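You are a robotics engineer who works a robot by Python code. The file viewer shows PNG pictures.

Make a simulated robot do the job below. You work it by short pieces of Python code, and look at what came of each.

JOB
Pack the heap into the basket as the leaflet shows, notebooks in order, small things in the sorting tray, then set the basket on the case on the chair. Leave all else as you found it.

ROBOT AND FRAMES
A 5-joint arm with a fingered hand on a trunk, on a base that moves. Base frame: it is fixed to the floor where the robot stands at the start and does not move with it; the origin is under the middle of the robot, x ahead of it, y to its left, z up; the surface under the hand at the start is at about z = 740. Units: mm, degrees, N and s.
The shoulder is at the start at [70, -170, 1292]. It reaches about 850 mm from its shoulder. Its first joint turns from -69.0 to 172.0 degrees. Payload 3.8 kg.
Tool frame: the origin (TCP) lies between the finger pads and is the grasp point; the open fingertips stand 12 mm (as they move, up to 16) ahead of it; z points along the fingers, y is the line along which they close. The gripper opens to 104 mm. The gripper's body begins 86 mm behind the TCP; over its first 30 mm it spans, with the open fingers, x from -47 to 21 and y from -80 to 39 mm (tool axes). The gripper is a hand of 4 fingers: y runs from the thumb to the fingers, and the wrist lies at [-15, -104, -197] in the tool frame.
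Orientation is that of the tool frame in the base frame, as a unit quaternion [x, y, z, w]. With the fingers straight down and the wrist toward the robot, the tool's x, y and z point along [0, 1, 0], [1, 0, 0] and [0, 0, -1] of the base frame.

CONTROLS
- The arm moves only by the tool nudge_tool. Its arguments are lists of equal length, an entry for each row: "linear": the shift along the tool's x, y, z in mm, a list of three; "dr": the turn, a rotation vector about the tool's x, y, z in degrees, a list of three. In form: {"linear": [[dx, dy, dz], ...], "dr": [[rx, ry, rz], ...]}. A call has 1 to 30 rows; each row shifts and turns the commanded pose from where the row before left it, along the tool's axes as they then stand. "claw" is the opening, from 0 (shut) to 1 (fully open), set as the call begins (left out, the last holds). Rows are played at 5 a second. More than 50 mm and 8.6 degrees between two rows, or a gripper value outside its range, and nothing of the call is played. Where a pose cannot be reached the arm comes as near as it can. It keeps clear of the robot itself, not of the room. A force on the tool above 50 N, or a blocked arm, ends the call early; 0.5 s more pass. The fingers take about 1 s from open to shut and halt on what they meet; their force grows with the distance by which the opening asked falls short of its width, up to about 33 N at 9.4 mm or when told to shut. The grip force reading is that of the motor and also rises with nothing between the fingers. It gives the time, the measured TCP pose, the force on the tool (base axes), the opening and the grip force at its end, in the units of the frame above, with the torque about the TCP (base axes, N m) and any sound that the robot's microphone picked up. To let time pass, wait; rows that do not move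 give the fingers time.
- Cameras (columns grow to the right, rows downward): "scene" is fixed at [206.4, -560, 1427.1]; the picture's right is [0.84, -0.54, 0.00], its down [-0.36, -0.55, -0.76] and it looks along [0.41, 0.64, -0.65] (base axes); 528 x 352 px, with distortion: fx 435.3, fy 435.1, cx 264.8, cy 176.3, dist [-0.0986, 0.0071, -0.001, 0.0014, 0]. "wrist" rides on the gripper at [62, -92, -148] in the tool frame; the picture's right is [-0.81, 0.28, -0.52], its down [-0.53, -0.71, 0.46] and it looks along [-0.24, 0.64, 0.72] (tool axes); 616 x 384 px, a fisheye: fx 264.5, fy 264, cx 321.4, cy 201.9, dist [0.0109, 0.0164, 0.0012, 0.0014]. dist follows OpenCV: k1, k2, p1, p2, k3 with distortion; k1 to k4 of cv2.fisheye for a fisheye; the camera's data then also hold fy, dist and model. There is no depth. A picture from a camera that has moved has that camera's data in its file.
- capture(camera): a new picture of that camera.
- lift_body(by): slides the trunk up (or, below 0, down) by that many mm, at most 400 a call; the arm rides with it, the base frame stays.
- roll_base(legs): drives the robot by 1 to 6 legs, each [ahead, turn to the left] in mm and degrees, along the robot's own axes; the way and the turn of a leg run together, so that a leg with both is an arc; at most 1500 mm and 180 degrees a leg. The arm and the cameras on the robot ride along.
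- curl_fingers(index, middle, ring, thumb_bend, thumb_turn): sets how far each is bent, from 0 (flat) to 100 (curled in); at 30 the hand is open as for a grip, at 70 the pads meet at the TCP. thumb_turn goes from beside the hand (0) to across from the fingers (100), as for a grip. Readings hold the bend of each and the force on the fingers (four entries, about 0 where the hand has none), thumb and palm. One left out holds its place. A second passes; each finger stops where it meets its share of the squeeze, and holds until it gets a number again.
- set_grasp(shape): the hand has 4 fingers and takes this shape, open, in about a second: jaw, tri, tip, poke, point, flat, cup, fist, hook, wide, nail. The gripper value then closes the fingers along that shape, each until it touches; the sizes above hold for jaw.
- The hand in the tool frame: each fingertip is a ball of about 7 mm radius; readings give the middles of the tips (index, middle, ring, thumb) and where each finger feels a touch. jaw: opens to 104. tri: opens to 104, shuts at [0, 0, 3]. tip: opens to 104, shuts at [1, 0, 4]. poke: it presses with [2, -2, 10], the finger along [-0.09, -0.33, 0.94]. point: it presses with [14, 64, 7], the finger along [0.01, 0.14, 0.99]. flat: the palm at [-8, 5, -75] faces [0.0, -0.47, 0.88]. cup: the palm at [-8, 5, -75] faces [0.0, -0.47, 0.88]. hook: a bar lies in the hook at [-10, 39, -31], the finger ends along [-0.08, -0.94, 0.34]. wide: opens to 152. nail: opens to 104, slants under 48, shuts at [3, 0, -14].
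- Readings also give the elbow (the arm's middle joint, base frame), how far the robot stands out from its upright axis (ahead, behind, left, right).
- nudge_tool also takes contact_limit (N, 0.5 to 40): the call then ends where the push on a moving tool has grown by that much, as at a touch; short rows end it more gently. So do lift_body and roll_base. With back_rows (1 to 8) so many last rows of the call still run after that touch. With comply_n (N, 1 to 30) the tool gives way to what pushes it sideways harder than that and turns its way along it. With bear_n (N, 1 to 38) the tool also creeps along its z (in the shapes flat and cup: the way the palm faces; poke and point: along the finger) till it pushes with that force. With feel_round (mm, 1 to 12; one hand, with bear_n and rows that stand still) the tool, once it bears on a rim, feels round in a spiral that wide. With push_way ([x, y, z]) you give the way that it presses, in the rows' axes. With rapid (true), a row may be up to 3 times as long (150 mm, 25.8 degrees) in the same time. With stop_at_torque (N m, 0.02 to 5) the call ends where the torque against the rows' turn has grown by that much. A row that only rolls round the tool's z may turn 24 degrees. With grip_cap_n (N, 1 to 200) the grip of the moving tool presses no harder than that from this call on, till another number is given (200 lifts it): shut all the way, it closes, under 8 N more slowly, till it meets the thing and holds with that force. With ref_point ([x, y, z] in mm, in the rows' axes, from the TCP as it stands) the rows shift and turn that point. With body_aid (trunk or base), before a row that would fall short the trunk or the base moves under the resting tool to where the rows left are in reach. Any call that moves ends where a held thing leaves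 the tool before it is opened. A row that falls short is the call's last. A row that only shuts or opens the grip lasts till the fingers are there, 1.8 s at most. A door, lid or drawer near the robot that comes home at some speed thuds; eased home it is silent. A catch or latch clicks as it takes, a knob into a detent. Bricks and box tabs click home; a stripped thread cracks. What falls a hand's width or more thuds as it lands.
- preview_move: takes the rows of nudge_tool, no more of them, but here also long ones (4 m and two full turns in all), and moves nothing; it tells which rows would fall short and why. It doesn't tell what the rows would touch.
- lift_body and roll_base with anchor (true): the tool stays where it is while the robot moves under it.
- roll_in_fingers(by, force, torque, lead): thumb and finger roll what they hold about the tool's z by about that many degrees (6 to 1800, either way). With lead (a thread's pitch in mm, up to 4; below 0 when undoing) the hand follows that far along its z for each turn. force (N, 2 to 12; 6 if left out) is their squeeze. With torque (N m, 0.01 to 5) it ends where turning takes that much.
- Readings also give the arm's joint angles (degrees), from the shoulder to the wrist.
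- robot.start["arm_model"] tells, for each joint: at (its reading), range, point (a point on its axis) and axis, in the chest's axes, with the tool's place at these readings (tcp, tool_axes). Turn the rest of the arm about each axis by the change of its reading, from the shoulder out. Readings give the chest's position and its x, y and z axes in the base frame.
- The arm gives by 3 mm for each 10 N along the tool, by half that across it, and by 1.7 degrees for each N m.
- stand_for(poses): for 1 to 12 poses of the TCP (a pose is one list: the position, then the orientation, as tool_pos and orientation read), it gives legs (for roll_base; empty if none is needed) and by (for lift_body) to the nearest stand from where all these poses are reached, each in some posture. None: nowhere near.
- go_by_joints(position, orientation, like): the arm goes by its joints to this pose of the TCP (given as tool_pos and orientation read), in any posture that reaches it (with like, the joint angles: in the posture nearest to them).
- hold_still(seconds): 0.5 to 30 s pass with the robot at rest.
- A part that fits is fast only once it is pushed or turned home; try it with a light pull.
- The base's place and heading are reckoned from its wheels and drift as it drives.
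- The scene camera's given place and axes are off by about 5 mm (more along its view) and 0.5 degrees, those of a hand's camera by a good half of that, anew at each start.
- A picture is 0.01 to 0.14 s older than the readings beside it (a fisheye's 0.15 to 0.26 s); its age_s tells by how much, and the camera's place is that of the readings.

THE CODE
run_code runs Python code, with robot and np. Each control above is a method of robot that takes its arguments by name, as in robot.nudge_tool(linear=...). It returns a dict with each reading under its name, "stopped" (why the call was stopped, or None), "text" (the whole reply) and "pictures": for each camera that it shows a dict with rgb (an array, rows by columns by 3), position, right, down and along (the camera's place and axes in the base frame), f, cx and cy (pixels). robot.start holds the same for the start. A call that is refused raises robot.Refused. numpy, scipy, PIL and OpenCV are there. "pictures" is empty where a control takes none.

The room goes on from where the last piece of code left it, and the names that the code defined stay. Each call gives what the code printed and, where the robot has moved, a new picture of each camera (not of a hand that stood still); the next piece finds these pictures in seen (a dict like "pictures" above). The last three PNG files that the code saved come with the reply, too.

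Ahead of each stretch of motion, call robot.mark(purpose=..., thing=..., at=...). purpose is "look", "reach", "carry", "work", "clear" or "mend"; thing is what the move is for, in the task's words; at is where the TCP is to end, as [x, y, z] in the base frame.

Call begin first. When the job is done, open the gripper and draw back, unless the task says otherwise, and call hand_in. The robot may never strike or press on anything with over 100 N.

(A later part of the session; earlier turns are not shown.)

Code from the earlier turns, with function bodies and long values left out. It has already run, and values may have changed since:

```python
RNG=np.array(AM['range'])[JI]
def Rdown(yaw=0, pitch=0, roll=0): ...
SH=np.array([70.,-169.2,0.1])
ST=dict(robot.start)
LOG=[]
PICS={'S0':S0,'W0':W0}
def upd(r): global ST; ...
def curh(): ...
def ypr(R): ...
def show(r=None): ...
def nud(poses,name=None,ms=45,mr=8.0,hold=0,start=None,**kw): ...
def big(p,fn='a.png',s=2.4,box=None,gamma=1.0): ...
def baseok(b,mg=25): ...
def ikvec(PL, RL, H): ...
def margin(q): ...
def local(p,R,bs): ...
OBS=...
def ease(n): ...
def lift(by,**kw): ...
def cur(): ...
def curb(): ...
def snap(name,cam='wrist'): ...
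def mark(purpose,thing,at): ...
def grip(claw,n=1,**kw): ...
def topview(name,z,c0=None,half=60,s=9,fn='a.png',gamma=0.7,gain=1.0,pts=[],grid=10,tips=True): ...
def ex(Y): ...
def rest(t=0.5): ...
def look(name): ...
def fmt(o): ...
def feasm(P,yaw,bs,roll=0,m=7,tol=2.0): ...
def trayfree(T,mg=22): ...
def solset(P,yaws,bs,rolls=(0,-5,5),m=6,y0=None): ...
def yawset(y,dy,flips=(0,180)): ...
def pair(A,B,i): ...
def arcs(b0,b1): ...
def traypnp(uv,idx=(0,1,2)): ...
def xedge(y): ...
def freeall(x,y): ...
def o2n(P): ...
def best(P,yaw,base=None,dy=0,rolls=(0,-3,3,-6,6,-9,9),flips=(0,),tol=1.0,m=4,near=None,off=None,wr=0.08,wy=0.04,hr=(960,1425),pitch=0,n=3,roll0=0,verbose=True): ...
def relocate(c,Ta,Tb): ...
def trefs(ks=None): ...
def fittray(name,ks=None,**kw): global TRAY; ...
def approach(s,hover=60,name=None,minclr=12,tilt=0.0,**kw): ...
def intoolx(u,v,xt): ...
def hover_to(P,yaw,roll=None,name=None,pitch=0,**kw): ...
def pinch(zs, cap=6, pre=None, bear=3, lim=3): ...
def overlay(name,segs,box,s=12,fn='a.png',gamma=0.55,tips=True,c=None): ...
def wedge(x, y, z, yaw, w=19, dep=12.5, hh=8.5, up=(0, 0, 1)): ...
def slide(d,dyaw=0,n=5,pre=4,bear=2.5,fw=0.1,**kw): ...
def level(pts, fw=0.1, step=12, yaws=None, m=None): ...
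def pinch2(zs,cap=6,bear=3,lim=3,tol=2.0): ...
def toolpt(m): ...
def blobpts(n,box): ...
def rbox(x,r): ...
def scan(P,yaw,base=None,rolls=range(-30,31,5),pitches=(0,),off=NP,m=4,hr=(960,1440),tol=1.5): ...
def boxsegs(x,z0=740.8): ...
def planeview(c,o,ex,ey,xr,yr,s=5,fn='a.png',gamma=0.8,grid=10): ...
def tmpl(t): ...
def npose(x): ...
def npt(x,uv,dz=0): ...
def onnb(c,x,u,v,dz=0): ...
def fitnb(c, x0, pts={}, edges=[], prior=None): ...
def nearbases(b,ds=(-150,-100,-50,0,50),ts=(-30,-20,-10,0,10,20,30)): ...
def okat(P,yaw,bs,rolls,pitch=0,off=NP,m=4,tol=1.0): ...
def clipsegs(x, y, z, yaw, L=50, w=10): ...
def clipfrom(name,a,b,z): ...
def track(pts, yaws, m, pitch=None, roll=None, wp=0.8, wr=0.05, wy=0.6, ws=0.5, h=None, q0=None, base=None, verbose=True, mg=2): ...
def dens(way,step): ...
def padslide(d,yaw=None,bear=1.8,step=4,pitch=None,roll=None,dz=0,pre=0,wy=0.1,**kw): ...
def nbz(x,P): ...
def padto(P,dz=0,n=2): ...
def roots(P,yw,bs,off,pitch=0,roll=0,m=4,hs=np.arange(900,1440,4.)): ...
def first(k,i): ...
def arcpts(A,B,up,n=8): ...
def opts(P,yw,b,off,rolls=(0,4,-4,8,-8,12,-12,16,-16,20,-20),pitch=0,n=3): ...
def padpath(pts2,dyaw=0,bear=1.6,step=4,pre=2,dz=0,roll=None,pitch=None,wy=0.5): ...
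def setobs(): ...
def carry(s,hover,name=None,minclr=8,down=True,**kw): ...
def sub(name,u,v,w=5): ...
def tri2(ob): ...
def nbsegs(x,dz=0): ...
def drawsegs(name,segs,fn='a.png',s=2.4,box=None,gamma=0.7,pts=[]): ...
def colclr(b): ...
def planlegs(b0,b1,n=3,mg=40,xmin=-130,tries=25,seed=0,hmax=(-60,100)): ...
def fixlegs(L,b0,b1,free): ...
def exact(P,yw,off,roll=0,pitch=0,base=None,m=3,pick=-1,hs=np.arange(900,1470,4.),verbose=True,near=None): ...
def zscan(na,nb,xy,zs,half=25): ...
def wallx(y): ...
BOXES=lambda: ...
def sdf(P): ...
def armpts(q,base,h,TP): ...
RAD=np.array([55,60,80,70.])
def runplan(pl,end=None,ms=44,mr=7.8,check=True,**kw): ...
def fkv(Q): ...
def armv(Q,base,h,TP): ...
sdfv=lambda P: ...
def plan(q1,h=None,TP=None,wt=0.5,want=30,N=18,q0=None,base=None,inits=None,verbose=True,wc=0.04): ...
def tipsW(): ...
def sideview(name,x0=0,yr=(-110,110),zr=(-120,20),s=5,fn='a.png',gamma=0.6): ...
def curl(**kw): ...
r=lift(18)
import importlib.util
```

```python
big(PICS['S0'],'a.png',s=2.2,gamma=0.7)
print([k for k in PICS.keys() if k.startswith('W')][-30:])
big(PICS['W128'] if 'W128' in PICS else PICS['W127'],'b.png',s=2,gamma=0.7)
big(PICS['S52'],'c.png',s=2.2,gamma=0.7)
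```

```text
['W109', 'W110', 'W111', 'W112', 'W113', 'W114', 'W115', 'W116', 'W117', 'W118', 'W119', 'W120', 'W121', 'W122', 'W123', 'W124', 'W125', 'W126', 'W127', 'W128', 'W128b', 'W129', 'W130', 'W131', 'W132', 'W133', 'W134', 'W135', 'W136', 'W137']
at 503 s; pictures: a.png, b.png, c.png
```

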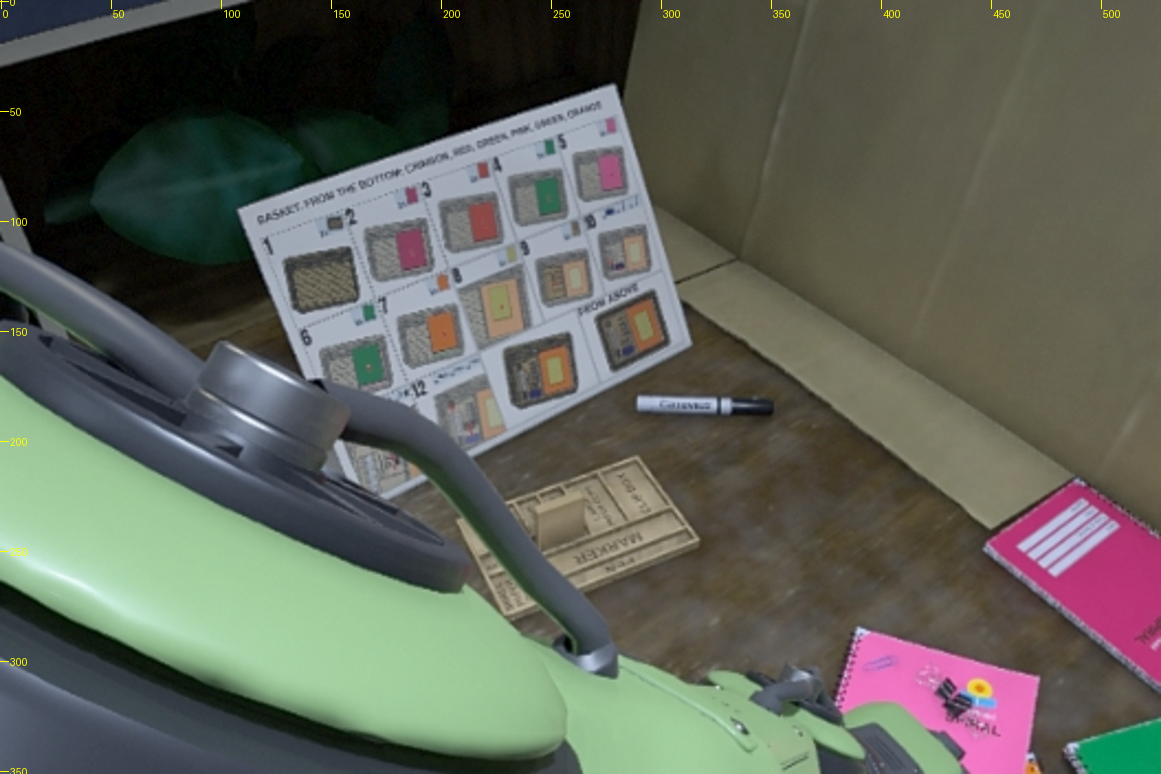

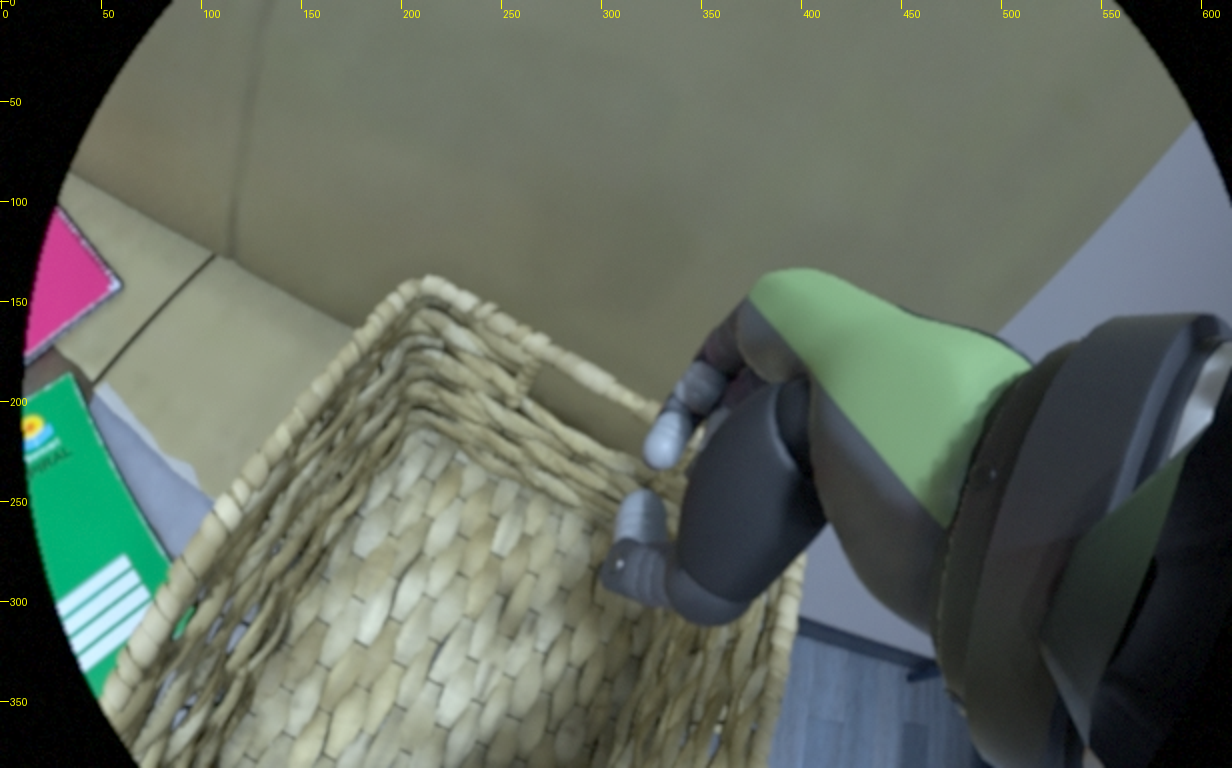

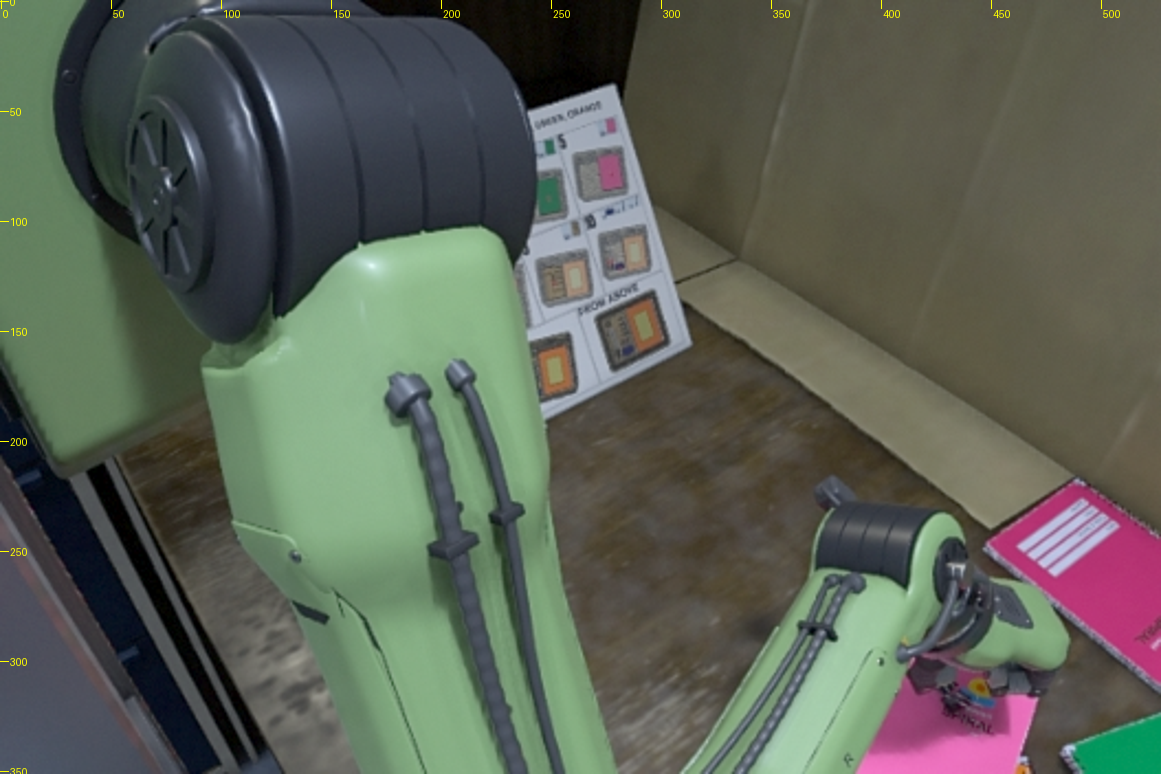

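```python
import time
print(RNG,SH,RAD)
HS=np.arange(700,1484,6.)
for gam in (55,70,85):
  print('gamma',gam)
  for psi in (-60,-45,-30,-15,0,15,30,45):
    # base at origin heading 0 ; tcp at (x,y,745)
    line=''
    for x in (250,350,450,550,650):
        ok=[]
        for y in range(-760,301,20):
            rr=roots([x,y,745],psi,[[0,0,0]],np.zeros(3),pitch=gam,roll=0,m=6,hs=HS)[0]
            for h,m_,q in rr: ok.append((y,h))
        line+=' | x%d '%x+(('y%d..%d h%d..%d n%d'%(ok[0][0],ok[-1][0],ok[0][1],ok[-1][1],len(ok))) if ok else '-')
    print(psi,line)
```

```text
[[ -66.  170.]
 [ -23.  147.]
 [   2.  144.]
 [-115.  115.]
 [-172.  172.]] [  70.  -169.2    0.1] [55. 60. 80. 70.]
gamma 55
-60  | x250 - | x350 - | x450 y-580..-520 h964..832 n5 | x550 - | x650 -
-45  | x250 - | x350 - | x450 - | x550 y-760..-520 h796..940 n20 | x650 y-760..-680 h802..820 n9
-30  | x250 - | x350 - | x450 - | x550 y-760..-380 h862..826 n11 | x650 y-680..-460 h946..796 n17
-15  | x250 - | x350 - | x450 y-760..-740 h1012..1060 n2 | x550 y-700..-320 h982..724 n14 | x650 y-560..-300 h1012..724 n17
0  | x250 - | x350 - | x450 y-740..20 h874..1342 n39 | x550 y-660..0 h850..1270 n47 | x650 -
15  | x250 y-480..-160 h1258..1120 n17 | x350 y-660..-160 h1030..1078 n26 | x450 y-680..-180 h850..1006 n27 | x550 y-580..-280 h862..898 n17 | x650 -
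30  | x250 y-580..-160 h1090..1102 n22 | x350 y-660..-140 h820..1024 n28 | x450 y-600..-180 h892..964 n22 | x550 y-480..-300 h832..868 n11 | x650 -
45  | x250 y-520..-140 h1090..1060 n20 | x350 y-600..-140 h850..1006 n24 | x450 y-540..-160 h790..880 n20 | x550 - | x650 -
gamma 70
-60  | x250 - | x350 - | x450 - | x550 y-700..-640 h850..796 n5 | x650 -
-45  | x250 - | x350 - | x450 - | x550 y-480..-480 h706..856 n2 | x650 -
-30  | x250 - | x350 - | x450 - | x550 - | x650 y-720..-640 h820..706 n5
-15  | x250 y-140..-100 h1120..1204 n3 | x350 y-160..-140 h1030..1096 n2 | x450 - | x550 y-740..-720 h766..952 n3 | x650 y-640..-380 h886..700 n17
0  | x250 - | x350 - | x450 y-740..-720 h850..922 n2 | x550 y-680..-280 h772..724 n19 | x650 y-500..0 h844..1162 n47
15  | x250 y-340..-160 h1276..1090 n10 | x350 y-480..-140 h1198..988 n16 | x450 y-680..-160 h832..970 n27 | x550 y-600..-220 h718..928 n24 | x650 -
30  | x250 y-440..-140 h1186..1036 n16 | x350 y-580..-140 h1018..1000 n23 | x450 y-620..-160 h718..934 n25 | x550 y-500..-260 h700..874 n15 | x650 -
45  | x250 y-440..-120 h1120..1000 n17 | x350 y-520..-120 h1012..952 n21 | x450 y-540..-140 h820..832 n21 | x550 - | x650 -
gamma 85
-60  | x250 - | x350 - | x450 - | x550 y-600..-560 h790..730 n3 | x650 -
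-45  | x250 - | x350 - | x450 - | x550 - | x650 -
-30  | x250 - | x350 - | x450 - | x550 - | x650 -
-15  | x250 y-160..-60 h1012..1234 n6 | x350 y-160..-60 h1000..1210 n6 | x450 y-160..-100 h922..1108 n4 | x550 y-740..-740 h826..826 n1 | x650 y-660..-640 h754..700 n3
0  | x250 - | x350 - | x450 - | x550 y-680..-640 h832..934 n3 | x650 y-560..-140 h736..700 n11
15  | x250 y-260..-140 h1240..970 n7 | x350 y-300..-140 h1234..946 n9 | x450 y-400..-160 h1168..964 n13 | x550 y-600..-200 h868..946 n22 | x650 y-400..-360 h808..862 n6
30  | x250 y-320..-120 h1186..940 n11 | x350 y-400..-140 h1150..964 n14 | x450 y-620..-140 h796..862 n25 | x550 y-520..-220 h838..844 n17 | x650 -
45  | x250 y-340..-120 h1126..952 n12 | x350 y-420..-120 h1078..910 n16 | x450 y-560..-140 h772..820 n22 | x550 y-400..-300 h706..790 n7 | x650 -
at 503 s; pictures: none, as the robot has not moved
```

```python
for i,r in enumerate(LOG):
    f=np.array(r.get('mean force',r.get('force')));F=np.array(r['force'])
    if max(abs(f[2]),abs(F[2]))>3.0 and r.get('shape') in ('point','poke','flat','jaw','tip','wide'):
        print(i,r['clock'],r['shape'],np.round(r['tool_pos']),'F',r['force'],'mean',r.get('mean force'),'ff',r['finger forces'],'ratio',round(np.hypot(*f[:2])/max(abs(f[2]),.1),2),(r['stopped'] or '')[:20])
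```

```text
211 289.1 tip [ 589. -626.  762.] F [0.1, -1.4, 3.4] mean None ff [1.8, 0.0, 0.0, 0.0, 0.0, 0.0] ratio 0.41 the force on the too
213 291.2 tip [ 574. -658.  762.] F [-0.2, 0.9, 4.0] mean [0.05, 0.28, 2.71] ff [3.5, 0.0, 0.1, 0.1, 0.1, 0.1] ratio 0.1 
218 298.7 tip [ 603. -615.  761.] F [-0.4, -0.9, 3.5] mean None ff [0.0, 0.1, 0.1, 0.0, 3.1, 0.0] ratio 0.28 the force on the too
219 299.4 tip [ 603. -615.  761.] F [-0.6, -1.0, 4.8] mean [-0.68, -1.37, 3.97] ff [0.1, 0.0, 0.0, 0.1, 4.5, 0.0] ratio 0.39 
222 302.8 tip [ 604. -613.  760.] F [-0.3, -2.4, 6.7] mean [-0.13, -1.12, 6.45] ff [0.0, 0.0, 0.0, 0.0, 6.9, 0.0] ratio 0.17 
232 311.4 tip [ 603. -616.  759.] F [-0.5, 0.7, 5.1] mean [-0.36, 0.2, 2.53] ff [4.5, 0.0, 0.1, 0.0, 0.0, 0.0] ratio 0.16 
233 313.3 tip [ 601. -614.  759.] F [-0.4, 0.9, 5.0] mean [-0.05, -0.5, 3.89] ff [0.0, 0.0, 0.0, 0.0, 6.5, 0.0] ratio 0.13 
247 329.3 point [ 564. -568.  751.] F [0.1, -0.8, 3.4] mean None ff [2.8, 0.0, 0.0, 0.1, 0.1, 0.0] ratio 0.24 
250 332.3 point [ 567. -544.  751.] F [0.9, 0.2, 3.3] mean [0.18, 0.19, 2.21] ff [2.4, 0.1, 0.1, 0.1, 0.0, 0.0] ratio 0.12 
282 375.7 point [ 765. -366.  747.] F [2.9, -2.2, 9.6] mean None ff [8.7, 0.1, 0.1, 0.0, 0.1, 0.1] ratio 0.38 
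283 376.2 point [ 766. -365.  747.] F [3.5, -2.8, 9.5] mean [2.77, -1.65, 8.69] ff [8.6, 0.1, 0.1, 0.0, 0.0, 0.0] ratio 0.37 
284 377.3 point [ 757. -362.  746.] F [2.0, -1.3, 9.6] mean None ff [10.2, 0.0, 0.2, 0.0, 0.0, 0.1] ratio 0.25 
285 377.8 point [ 756. -362.  746.] F [1.4, -1.6, 10.6] mean [1.32, -1.84, 10.35] ff [10.3, 0.1, 0.1, 0.0, 0.0, 0.0] ratio 0.22 
289 386.8 point [ 847. -457.  751.] F [1.1, -0.4, 7.7] mean None ff [7.5, 0.0, 0.1, 0.1, 0.0, 0.1] ratio 0.15 
290 387.3 point [ 849. -455.  751.] F [1.9, 0.6, 8.3] mean [1.35, 0.16, 7.88] ff [8.0, 0.0, 0.1, 0.0, 0.0, 0.1] ratio 0.17 
367 488.2 wide [ 846. -418.  742.] F [-1.1, 0.0, 4.7] mean [0.63, -0.27, 3.6] ff [3.6, 1.6, 0.5, 0.1, 4.5, 0.1] ratio 0.19 
368 488.7 wide [ 846. -418.  742.] F [-0.3, -0.8, 3.5] mean [0.52, -1.25, 4.76] ff [3.5, 1.5, 0.8, 0.0, 4.5, 0.1] ratio 0.28 
377 500.0 wide [ 842. -408.  752.] F [13.5, -11.2, 29.3] mean [4.6, -2.98, 13.46] ff [16.7, 11.5, 1.2, 0.0, 23.8, 0.1] ratio 0.41 
378 500.5 wide [ 843. -400.  757.] F [15.4, -15.2, 34.7] mean [14.53, -12.91, 33.04] ff [17.1, 11.6, 2.7, 0.0, 35.6, 0.1] ratio 0.59
at 503 s; pictures: none, as the robot has not moved
```

```python
m2=np.array([0.,0,3.5])
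def rollscan(P,yw,bs,hs,off=m2,pitch=0,rr=np.arange(-44,45,4.),m=5):
    # for one tool point & yaw: roll that puts the pose on the arm's manifold, for each base and h -> (nb,nh) roll, margin, q
    bs=np.atleast_2d(bs);MS=[];QS=[]
    for r in rr:
        R=Rdown(yw,pitch,r);PL,RL=local(np.array(P,float)-R@off,R,bs);q,ms=ikvec(PL[:,None],RL[:,None],hs[None,:]);QS.append(q);MS.append(ms)
    Q=np.array(QS);M=np.array(MS)   # (nr,2,nb,nh)
    with np.errstate(invalid='ignore'):
        good=(margin(Q)>m)&(Q[...,2]>15);cr=(M[:-1]*M[1:]<=0)&good[:-1]&good[1:]&(np.abs(M[:-1]-M[1:])<15)
        t=M[:-1]/(M[:-1]-M[1:]+1e-12);ro=rr[:-1,None,None,None]+t*(rr[1]-rr[0])
    ro=np.where(cr,ro,np.nan).reshape(-1,len(bs),len(hs));Qm=(Q[:-1]+(Q[1:]-Q[:-1])*t[...,None]).reshape(-1,len(bs),len(hs),5)
    k=np.argmin(np.where(np.isnan(ro),1e3,np.abs(ro)),0)
    return np.take_along_axis(ro,k[None],0)[0],np.take_along_axis(Qm,k[None,...,None],0)[0]
def pusher(c,yw,side,d=80,z=749.5):
    # notebook centre c, yaw yw (closing direction); tips behind the far edge; side -1: hand yaw yw-90
    return np.array([c[0]+d*np.cos(np.radians(yw)),c[1]+d*np.sin(np.radians(yw)),z]),yw+90*side
BS=np.array([(x,y,t) for x in range(-160,261,40) for y in range(-600,51,50) for t in range(-60,61,10) if baseok(np.array([x,y,t],float))],float);print(len(BS))
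hs=np.arange(960,1481,40.)
pathg1=[((751,-585),-19),((620,-540),-19),((490,-500),-12),((370,-485),-3),((255,-485),4)]
t0=time.time()
for side in (-1,1):
    RO=np.array([rollscan(*pusher(c,y,side),BS,hs)[0] for c,y in pathg1])
    lean=RO*(-side)   # >0: over the notebook
    cost=np.nanmax(np.where(np.isnan(lean),99,np.maximum(lean/14,-lean/35)),0)
    idx=np.argwhere(cost<1);print('side',side,len(idx),time.time()-t0)
    bb=sorted(set(i for i,j in idx));print([(*BS[i].astype(int).tolist(),int(hs[np.argmin(cost[i])]),round(cost[i].min(),2)) for i in sorted(bb,key=lambda i:cost[i].min())[:40]])
```

```text
1558
side -1 0 9.440282344818115
[]
side 1 0 19.59105610847473
[]
at 503 s; pictures: none, as the robot has not moved
```

```python
res={}
for side in (-1,1):
    RO=np.array([rollscan(*pusher(c,y,side),BS,hs)[0] for c,y in pathg1]);res[side]=RO
    lean=RO*(-side);C=np.where(np.isnan(lean),9,np.maximum(lean/15,-lean/40))
    for a,b in ((0,1),(0,2),(0,3),(0,4),(1,4),(1,5),(2,5),(3,5),(4,5)):
        cost=C[a:b].max(0);bb=np.where(cost.min(1)<1)[0]
        print('side',side,a,b,len(bb),[(*BS[i].astype(int).tolist(),int(hs[np.argmin(cost[i])]),round(float(cost[i].min()),2)) for i in sorted(bb,key=lambda i:cost[i].min())[:7]])
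```

```text
side -1 0 1 30 [(120, -200, 40, 960, 0.01), (160, -250, 30, 1160, 0.01), (80, -450, 50, 1120, 0.01), (160, -150, 30, 1000, 0.02), (120, -350, 40, 1160, 0.04), (160, -200, 30, 1120, 0.06), (80, -400, 50, 1080, 0.07)]
side -1 0 2 0 []
side -1 0 3 0 []
side -1 0 4 0 []
side -1 1 4 4 [(160, -250, 30, 1360, 0.53), (120, -300, 40, 1400, 0.66), (120, -450, 50, 1400, 0.72), (80, -300, 40, 1360, 0.87)]
side -1 1 5 0 []
side -1 2 5 82 [(40, -150, 30, 1400, 0.29), (200, 50, 10, 1400, 0.33), (160, 0, 10, 1360, 0.41), (120, -50, 20, 1400, 0.43), (40, -200, 30, 1360, 0.45), (40, -250, 40, 1440, 0.53), (160, -50, 10, 1320, 0.54)]
side -1 3 5 246 [(-120, -250, 40, 1400, 0.09), (-80, -200, 40, 1440, 0.13), (80, -50, 10, 1320, 0.14), (-160, -350, 50, 1400, 0.14), (-40, -150, 30, 1400, 0.14), (40, -50, 20, 1400, 0.15), (-120, -300, 40, 1360, 0.15)]
side -1 4 5 417 [(160, 50, 10, 1360, 0.0), (120, 0, -20, 1160, 0.0), (120, -50, 20, 1320, 0.0), (-40, -400, 60, 1400, 0.0), (-40, -100, 40, 1480, 0.0), (0, -250, 50, 1400, 0.0), (40, -300, 50, 1280, 0.0)]
side 1 0 1 54 [(160, -550, 40, 1080, 0.0), (80, -600, 50, 1040, 0.01), (80, -500, 40, 960, 0.01), (200, -250, 20, 960, 0.01), (200, -400, 20, 960, 0.02), (80, -450, 40, 960, 0.02), (160, -350, 30, 1040, 0.03)]
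side 1 0 2 45 [(200, -600, 30, 960, 0.46), (160, -550, 30, 960, 0.51), (80, -600, 40, 960, 0.53), (120, -600, 50, 1120, 0.56), (80, -550, 40, 1000, 0.58), (120, -600, 40, 1000, 0.59), (120, -500, 30, 960, 0.6)]
side 1 0 3 13 [(160, -550, 30, 960, 0.54), (160, -600, 40, 1040, 0.63), (80, -600, 40, 960, 0.71), (120, -600, 40, 1000, 0.72), (120, -600, 50, 1120, 0.72), (160, -550, 40, 1080, 0.86), (80, -600, 50, 1080, 0.89)]
side 1 0 4 3 [(80, -600, 50, 1080, 0.89), (120, -550, 40, 1040, 0.96), (160, -500, 30, 1000, 0.99)]
side 1 1 4 48 [(0, -600, 40, 960, 0.31), (80, -500, 30, 1040, 0.38), (40, -550, 50, 1160, 0.43), (40, -600, 40, 960, 0.52), (40, -550, 40, 1080, 0.56), (40, -500, 30, 1000, 0.56), (0, -550, 40, 1040, 0.56)]
side 1 1 5 9 [(0, -550, 50, 1120, 0.77), (-40, -550, 40, 1000, 0.78), (0, -550, 40, 1000, 0.84), (-40, -600, 50, 1040, 0.9), (0, -500, 40, 1080, 0.92), (40, -550, 40, 1000, 0.93), (0, -600, 50, 1040, 0.93)]
side 1 2 5 41 [(0, -500, 40, 1120, 0.42), (-40, -500, 30, 960, 0.5), (-40, -550, 40, 1040, 0.51), (-80, -600, 50, 1080, 0.53), (-40, -600, 50, 1080, 0.54), (-80, -600, 60, 1160, 0.58), (0, -500, 30, 960, 0.61)]
side 1 3 5 66 [(-40, -500, 30, 1000, 0.3), (-120, -550, 40, 1040, 0.31), (-160, -600, 50, 1080, 0.33), (-80, -500, 30, 960, 0.36), (-160, -550, 40, 1000, 0.39), (-160, -600, 60, 1160, 0.4), (0, -500, 40, 1120, 0.42)]
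side 1 4 5 132 [(40, 0, -20, 1040, 0.0), (-160, -250, 10, 1000, 0.03), (-120, -300, 10, 1000, 0.04), (-40, -400, 20, 1080, 0.04), (-160, -400, 30, 1120, 0.04), (-160, -450, 40, 1160, 0.05), (-160, -400, 20, 960, 0.05)]
at 503 s; pictures: none, as the robot has not moved
```

```python
hs=np.arange(1000,1400,20.)
for P,yw in (((851,-478.5,750.5),-4.2),((845,-400,750.5),-2),((835,-320,750.5),0),((825,-245,750.5),0)):
    ro,q=rollscan(P,yw,curb(),hs,pitch=2)
    print(P,yw,np.round(ro[0]))
print(hs,curh(),curb())
```

```text
(851, -478.5, 750.5) -4.2 [-17. -17. -16. -16. -15. -14. -13. -12. -11. -10.  -9.  -8.  -7.  -5.  -4.  -3.  -2.  -1.   0.   1.]
(845, -400, 750.5) -2 [-7. -7. -6. -6. -5. -5. -4. -3. -2. -2. -1.  0.  1.  2.  3.  4.  5.  6.  7.  7.]
(835, -320, 750.5) 0 [ 4.  4.  4.  4.  5.  5.  6.  6.  7.  7.  8.  9.  9. 10. 11. 11. 12. 12. 13. 14.]
(825, -245, 750.5) 0 [15. 15. 15. 15. 16. 16. 16. 17. 17. 17. 18. 18. 19. 19. 19. 20. 20. 20. 21. nan]
[1000. 1020. 1040. 1060. 1080. 1100. 1120. 1140. 1160. 1180. 1200. 1220. 1240. 1260. 1280. 1300. 1320. 1340. 1360. 1380.] 1153.4 [ 166.4 -412.8   35.3]
at 503 s; pictures: none, as the robot has not moved
```

```python
def shape(s):
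    r=upd(robot.set_grasp(shape=s));show(r);return r
mark('reach','crimson notebook',[851,-478,754])
r=shape('tip')
P0=toolpt(m2);e=ypr(cur()[1]);print(P0,e)
pts=[P0+(np.array([851,-478.5,772])-P0)*t+[0,0,6*np.sin(np.pi*t)] for t in (0.2,0.5,0.8,1)]
ps,Q=track(pts,[-5.5,-5,-4.5,-4.2],m2,pitch=2,roll=0,wr=0.0,wp=1,wy=1)
r=nud(ps,claw=0.5)
look('W138');topview('W138',752,c0=(850,-460),half=110,s=4.5);print(np.round(tipsW(),1))
```

```text
t 503.7 p [ 860.2 -361.9  775.3] ypr [-6.   3.2  5. ] q [ 22.3  22.4  91.5 -79.8  40.5] h 1153.4 base [ 166.3 -412.8   35.3] F [0.1, 0.0, -1.3] M [-0.01, 0.02, 0.03] w 95.3 gf 0.0 ff [0.0, 0.1, 0.0, 0.1, 0.0, 0.0] stop None
[ 860.4 -361.6  771.8] [-6.   3.2  5. ]
   0 q [ 22.  24.  93. -83.  38.] ypr [-5.5  2.5  0.8] err 0.03
   3 q [ 17.  33.  95. -87.  33.] ypr [ -4.1   1.8 -13. ] err 0.01
t 505.5 p [ 849.9 -477.5  773.4] ypr [ -4.2   1.8 -12.9] q [ 16.5  32.7  95.  -86.9  32.7] h 1153.4 base [ 166.4 -412.7   35.3] F [-0.1, 0.8, -0.2] M [0.0, 0.01, 0.02] w 38.1 gf 0.2 ff [0.1, 0.0, 0.0, 0.0, 0.0, 0.0] stop None
    ["joints allow a turn about the tool's z of: [0.0, 0.0]"]
tips [ 883.8 -481.1  770.4] [ 816.  -475.7  769.1] mid [ 849.9 -478.4  769.7]
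[[ 883.8 -481.1  770.4]
 [ 846.2 -475.9  820. ]
 [ 839.3 -488.6  832.7]
 [ 816.  -475.7  769.1]]
at 506 s; pictures: scene, wrist, a.png
```

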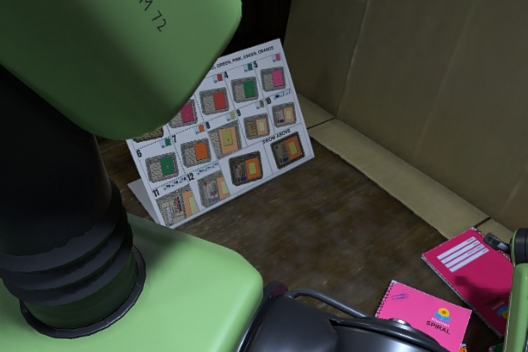

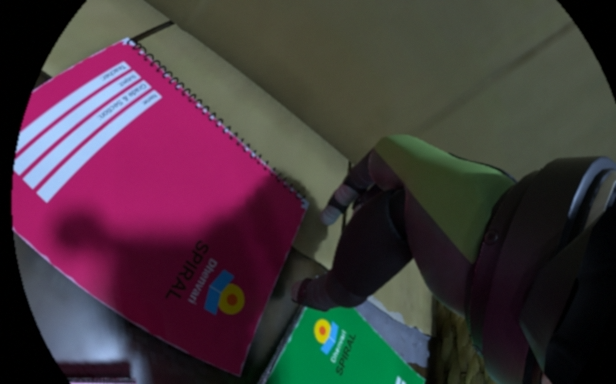

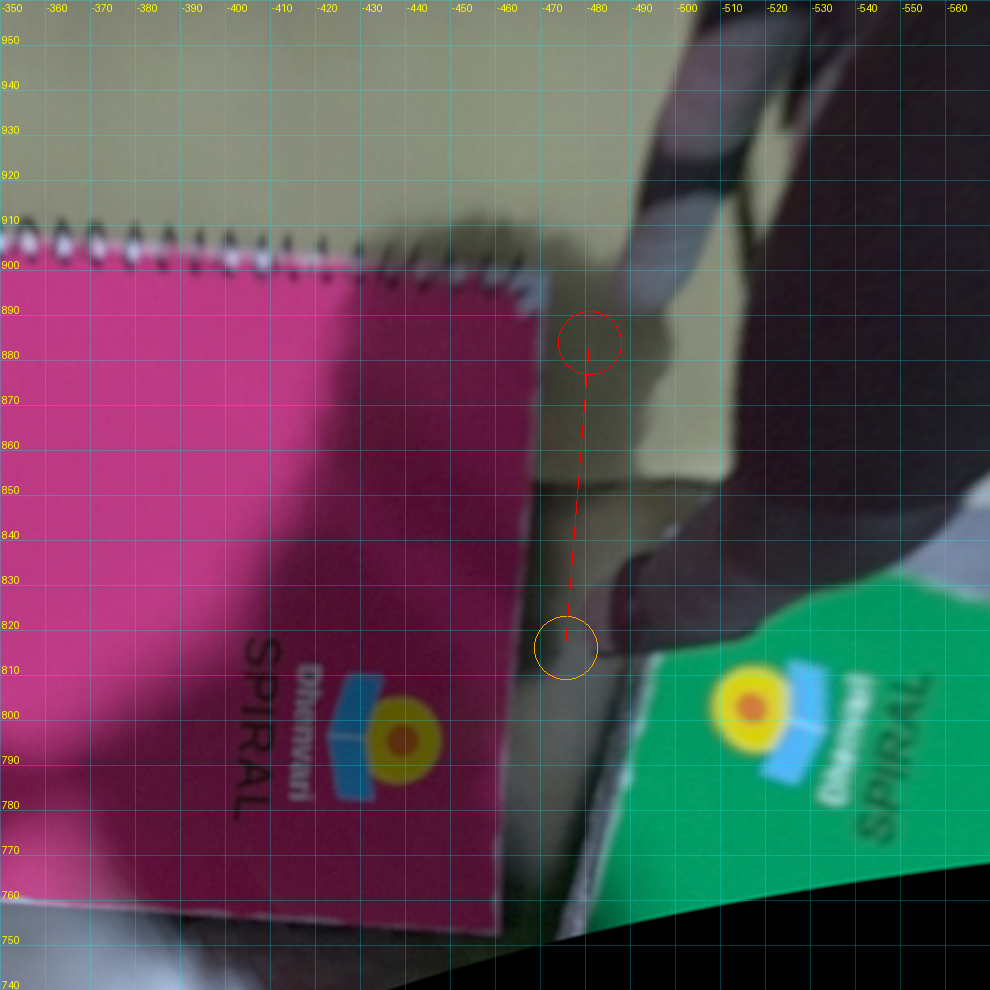

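```python
r=lift(-18.5,contact_limit=2)
print(np.round(tipsW()[[0,3]],1),ST['fingertips'])
if not r['stopped']:
    mark('work','crimson notebook',[828,-246,754])
    P0=toolpt(m2);zt=P0[2]
    n=16;t=np.array(ease(n));pts=np.c_[P0[0]+(828-P0[0])*t**1.3,P0[1]+(-246-P0[1])*t,np.full(n,zt)]
    ps,Q=track(pts,-4.2+4.2*t,m2,pitch=2.5,roll=0,wr=0.0,wp=1,wy=1)
    r=nud(ps)
look('W139');topview('W139',752,c0=(810,-170),half=150,s=3.4);print(np.round(tipsW(),1))
```

```text
t 508.1 p [ 850.8 -477.3  755.7] ypr [ -4.2   1.8 -12.7] q [ 16.3  32.6  94.8 -86.5  32.8] h 1138.3 base [ 166.7 -412.3   35.3] F [-0.2, -0.5, 0.7] M [0.01, -0.01, 0.02] w 51.2 gf 0.1 ff [0.4, 0.0, 0.0, 0.0, 0.1, 0.1] stop the force on the tool changed by as much as was asked; the commanded pose is now the measured one
    ['touch: [[3.1, 36.6, 12.1], -, -, -]', 'stopped: the force on the tool changed by as much as was asked; the commanded pose is now the measured one']
[[ 884.6 -480.9  752.9]
 [ 816.8 -475.4  751.6]] [[-0.2, 33.8, 4.0], [-9.0, -2.6, -46.1], [-24.7, -8.2, -55.7], [0.1, -34.2, 3.1]]
tips [ 884.7 -481.   753. ] [ 816.9 -475.5  751.7] mid [ 850.8 -478.3  752.3]
[[ 884.7 -481.   753. ]
 [ 847.  -475.8  802.6]
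 [ 840.  -488.5  815.3]
 [ 816.9 -475.5  751.7]]
at 509 s; pictures: scene, wrist, a.png
```

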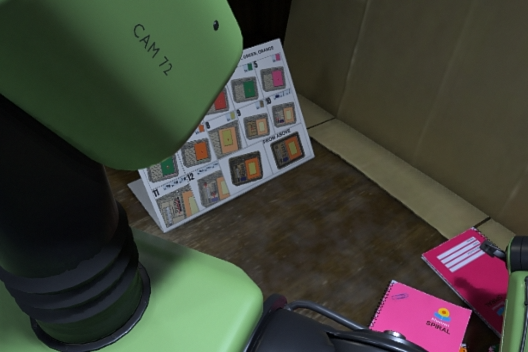

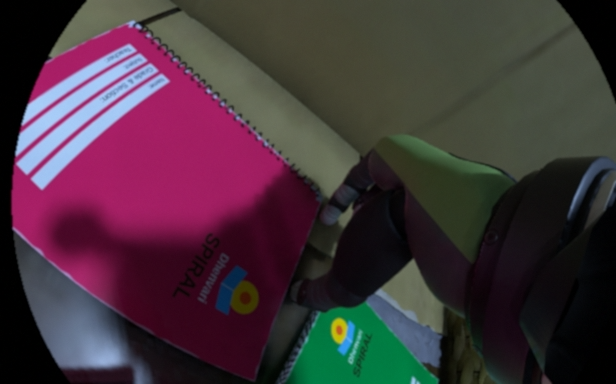

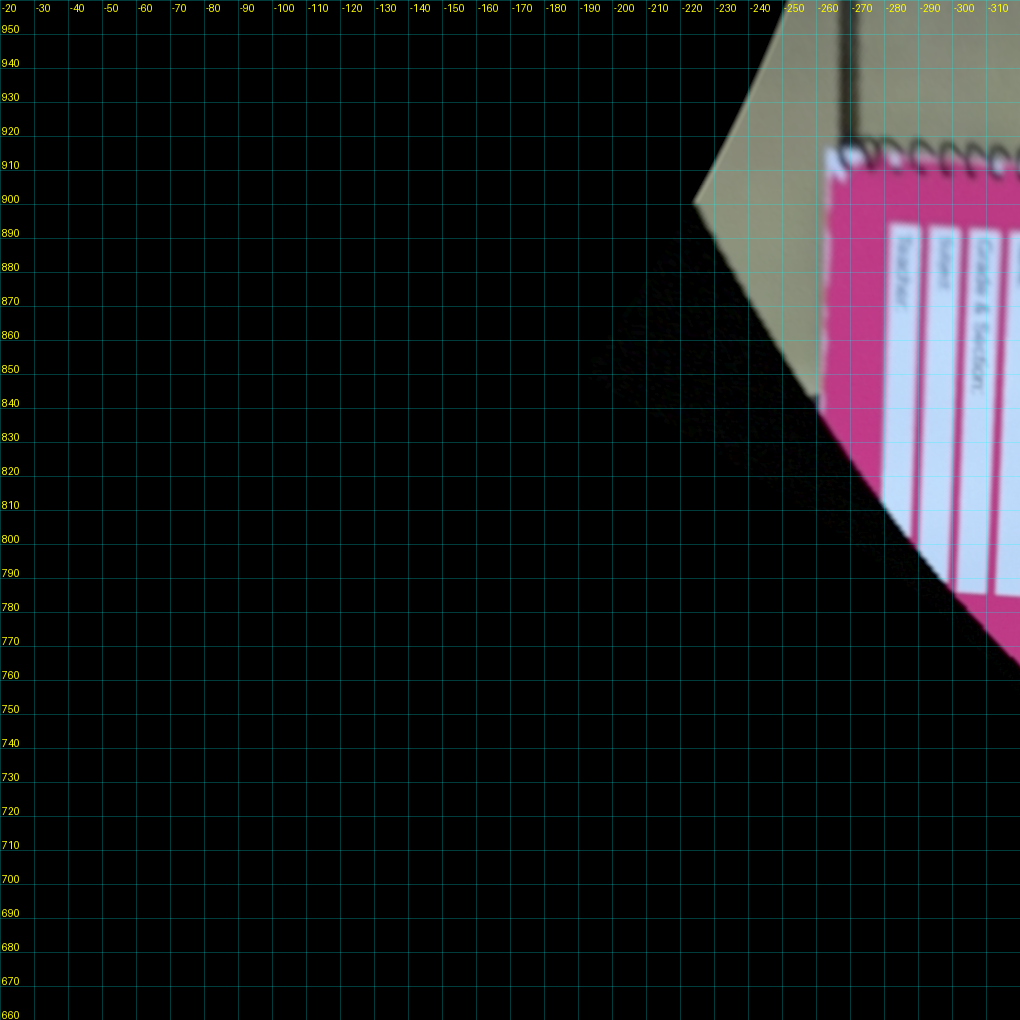

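```python
mark('work','crimson notebook',[828,-246,755])
P0=toolpt(m2)
n=16;t=np.array(ease(n));pts=np.c_[P0[0]+(828-P0[0])*t**1.3,P0[1]+(-246-P0[1])*t,np.full(n,752.0)]
ps,Q=track(pts,-4.2+4.2*t,m2,pitch=4.2,roll=0,wr=0.0,wp=1,wy=1)
r=nud(ps)
look('W140');topview('W140',752,c0=(810,-170),half=150,s=3.4);print(np.round(tipsW(),1))
```

```text
0 q [ 15.  32.  96. -85.  34.] ypr [ -4.    3.3 -11. ] err 0.01
   3 q [ 16.  28.  97. -83.  36.] ypr [-3.3  4.3 -4.7] err 0.0
   6 q [ 18.  24.  96. -81.  37.] ypr [-2.4  4.2  1.2] err 0.0
   9 q [ 20.  19.  95. -78.  38.] ypr [-1.5  4.2  7.3] err 0.0
   12 q [ 21.  14.  93. -74.  39.] ypr [-0.6  4.2 13.3] err 0.0
   15 q [ 23.  11.  91. -71.  40.] ypr [-0.   4.2 17.6] err 0.01
t 510.1 p [ 846.6 -465.4  758.7] ypr [-6.7  3.8 -8.1] q [ 15.7  31.6  96.7 -85.6  37.7] h 1138.3 base [ 164.3 -412.4   34.9] F [2.0, -25.9, -0.6] M [-0.22, -0.01, -0.69] w 34.3 gf 22.0 ff [28.5, 0.0, 0.1, 0.0, 0.0, 0.0] stop stopped in row 6: the force on the tool passed its limit at 54 N (the readings are from after the stop); the commanded pose is now the measured one
    ['touch: [[2.8, 25.4, 8.3], -, -, -]', "joints allow a turn about the tool's z of: [0.0, 0.0]", 'stops so far: 1, the hardest at 54 N', 'stopped in row 6: the force on the tool passed its limit at 54 N (the readings are from after the stop); the commanded pose is now the measured one']
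tips [ 891.3 -453.5  762.6] [ 818.  -451.5  760.3] mid [ 854.6 -452.5  761.4]
[[ 891.3 -453.5  762.6]
 [ 843.4 -451.8  812.5]
 [ 838.7 -466.9  821.3]
 [ 818.  -451.5  760.3]]
at 511 s; hardest force stop 54 N; pictures: scene, wrist, a.png
```

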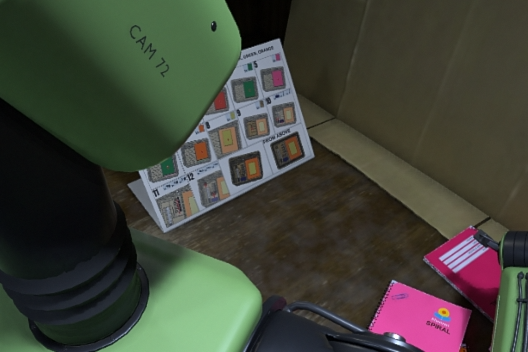

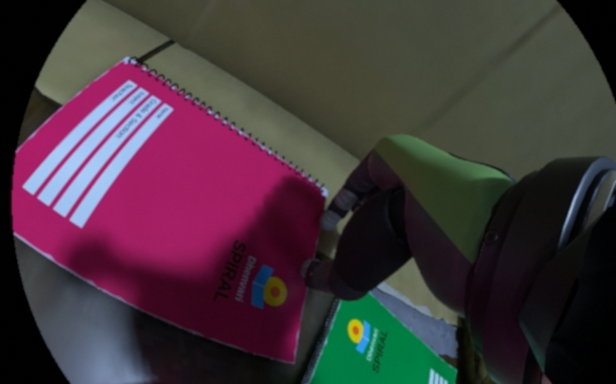

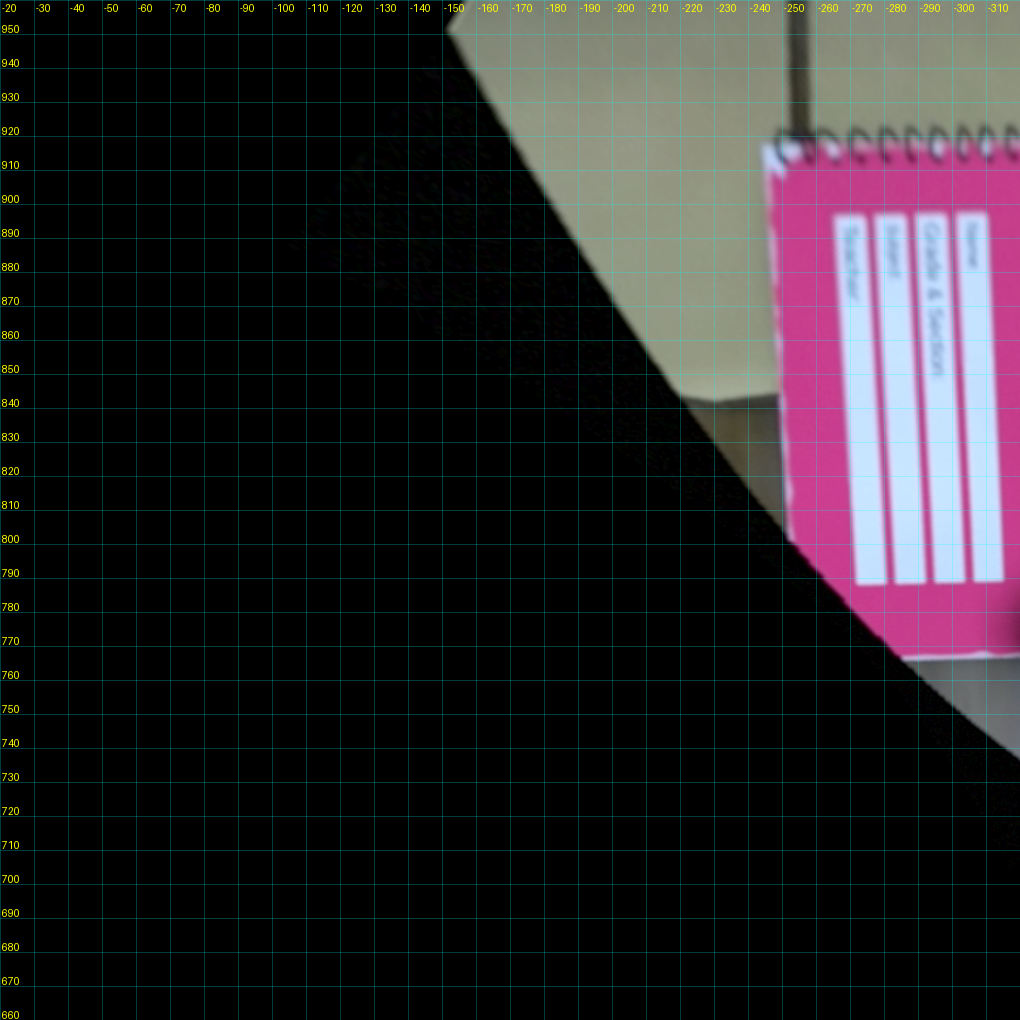

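```python
show();print(ST['text'])
big(PICS['W140'],'a.png',s=4,box=(0,20,260,220),gamma=0.8)
snap('S140','scene');big(PICS['S140'],'b.png',s=7,box=(390,190,528,330),gamma=0.8)
```

```text
t 510.7 p [ 851.3 -450.6  763.8] ypr [-5.8  3.7 -7.1] q [ 17.   30.6  96.4 -85.5  37. ] h 1137.5 base [ 165.8 -411.4   35. ] F [2.7, -1.3, 12.4] M [-0.04, 0.44, 0.1] w 53.9 gf 0.1 ff [0.1, 0.1, 0.1, 0.1, 11.8, 0.0] stop None
clock: 510.7
tool_pos: [822.7, -499.5, 763.8]
orientation: [0.76, 0.647, -0.026, 0.065]
force: [2.7, -1.3, 12.4]
mean force: [-0.42, -12.78, 9.65]
moment: [-0.04, 0.44, 0.1]
gripper_width: 53.9
gripper_force: 0.1
shape: tip
bend: [44.0, 93.0, 95.0, 58.0, 100.0]
finger forces: [0.1, 0.1, 0.1, 0.1, 11.8, 0.0]
fingertips: [[1.6, 39.9, 3.6], [-8.1, -4.5, -48.5], [-24.6, -7.1, -55.5], [-4.1, -33.2, 1.9]]
touch: [-, -, -, [-1.4, -38.1, 10.5]]
joint angles: [17.0, 30.6, 0.0, 96.4, 0.0, -85.5, 37.0]
elbow: [479.8, -616.2, 867.6]
trunk travel left (down, up): [-591.0, 349.0]
robot x, y, heading: [140.2, -424.4, 31.9]
stands out: [590.0, 272.0, 309.0, 471.0]
chest position: [140.4, -423.1, 1137.5]
chest axes: [[0.8491, 0.5282, 0.0002], [-0.5282, 0.8491, -0.0003], [-0.0003, 0.0002, 1.0]]
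stops so far: 1, the hardest at 54 N
at 511 s; pictures: a.png, b.png
```

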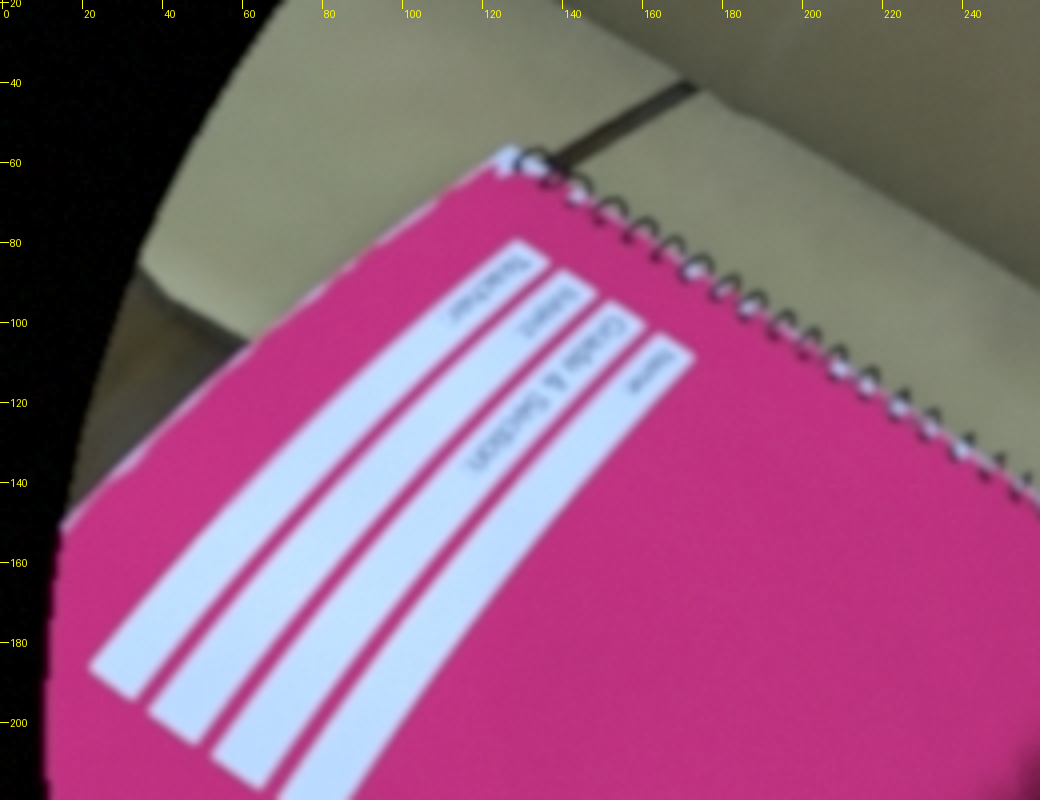

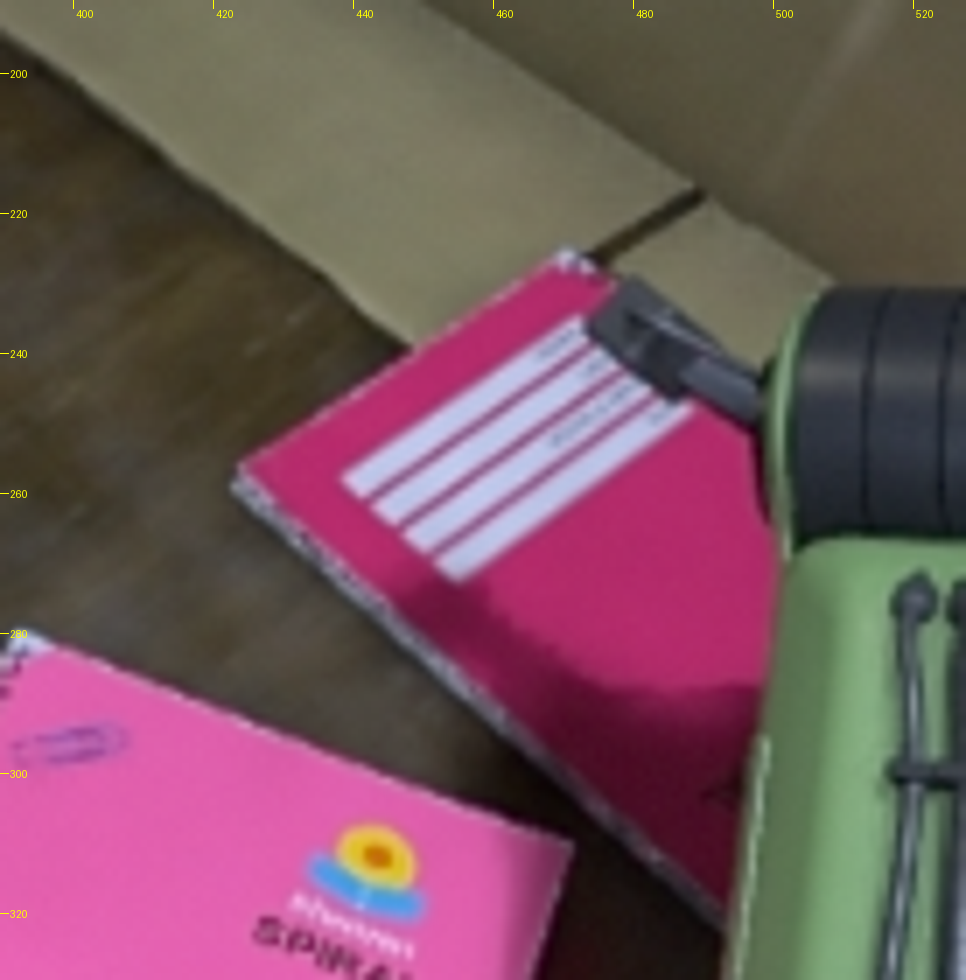

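```python
mark('mend','crimson notebook',[851,-455,850])
r=lift(90)
look('W141');topview('W141',752,c0=(760,-430),half=240,s=2.1,grid=20)
snap('S141','scene')
```

```text
t 512.3 p [ 850.2 -453.3  845.7] ypr [-5.8  3.5 -6.9] q [ 16.4  30.5  96.  -84.5  37.1] h 1228.3 base [ 166.9 -412.    34.8] F [0.3, 0.0, -0.2] M [0.01, -0.01, 0.02] w 53.4 gf 0.1 ff [0.1, 0.0, 0.1, 0.0, 0.1, 0.0] stop None
    ['stops so far: 1, the hardest at 54 N']
tips [ 882.2 -458.2  845.2] [ 815.7 -450.6  842.5] mid [ 849.  -454.4  843.9]
at 513 s; pictures: scene, wrist, a.png
```

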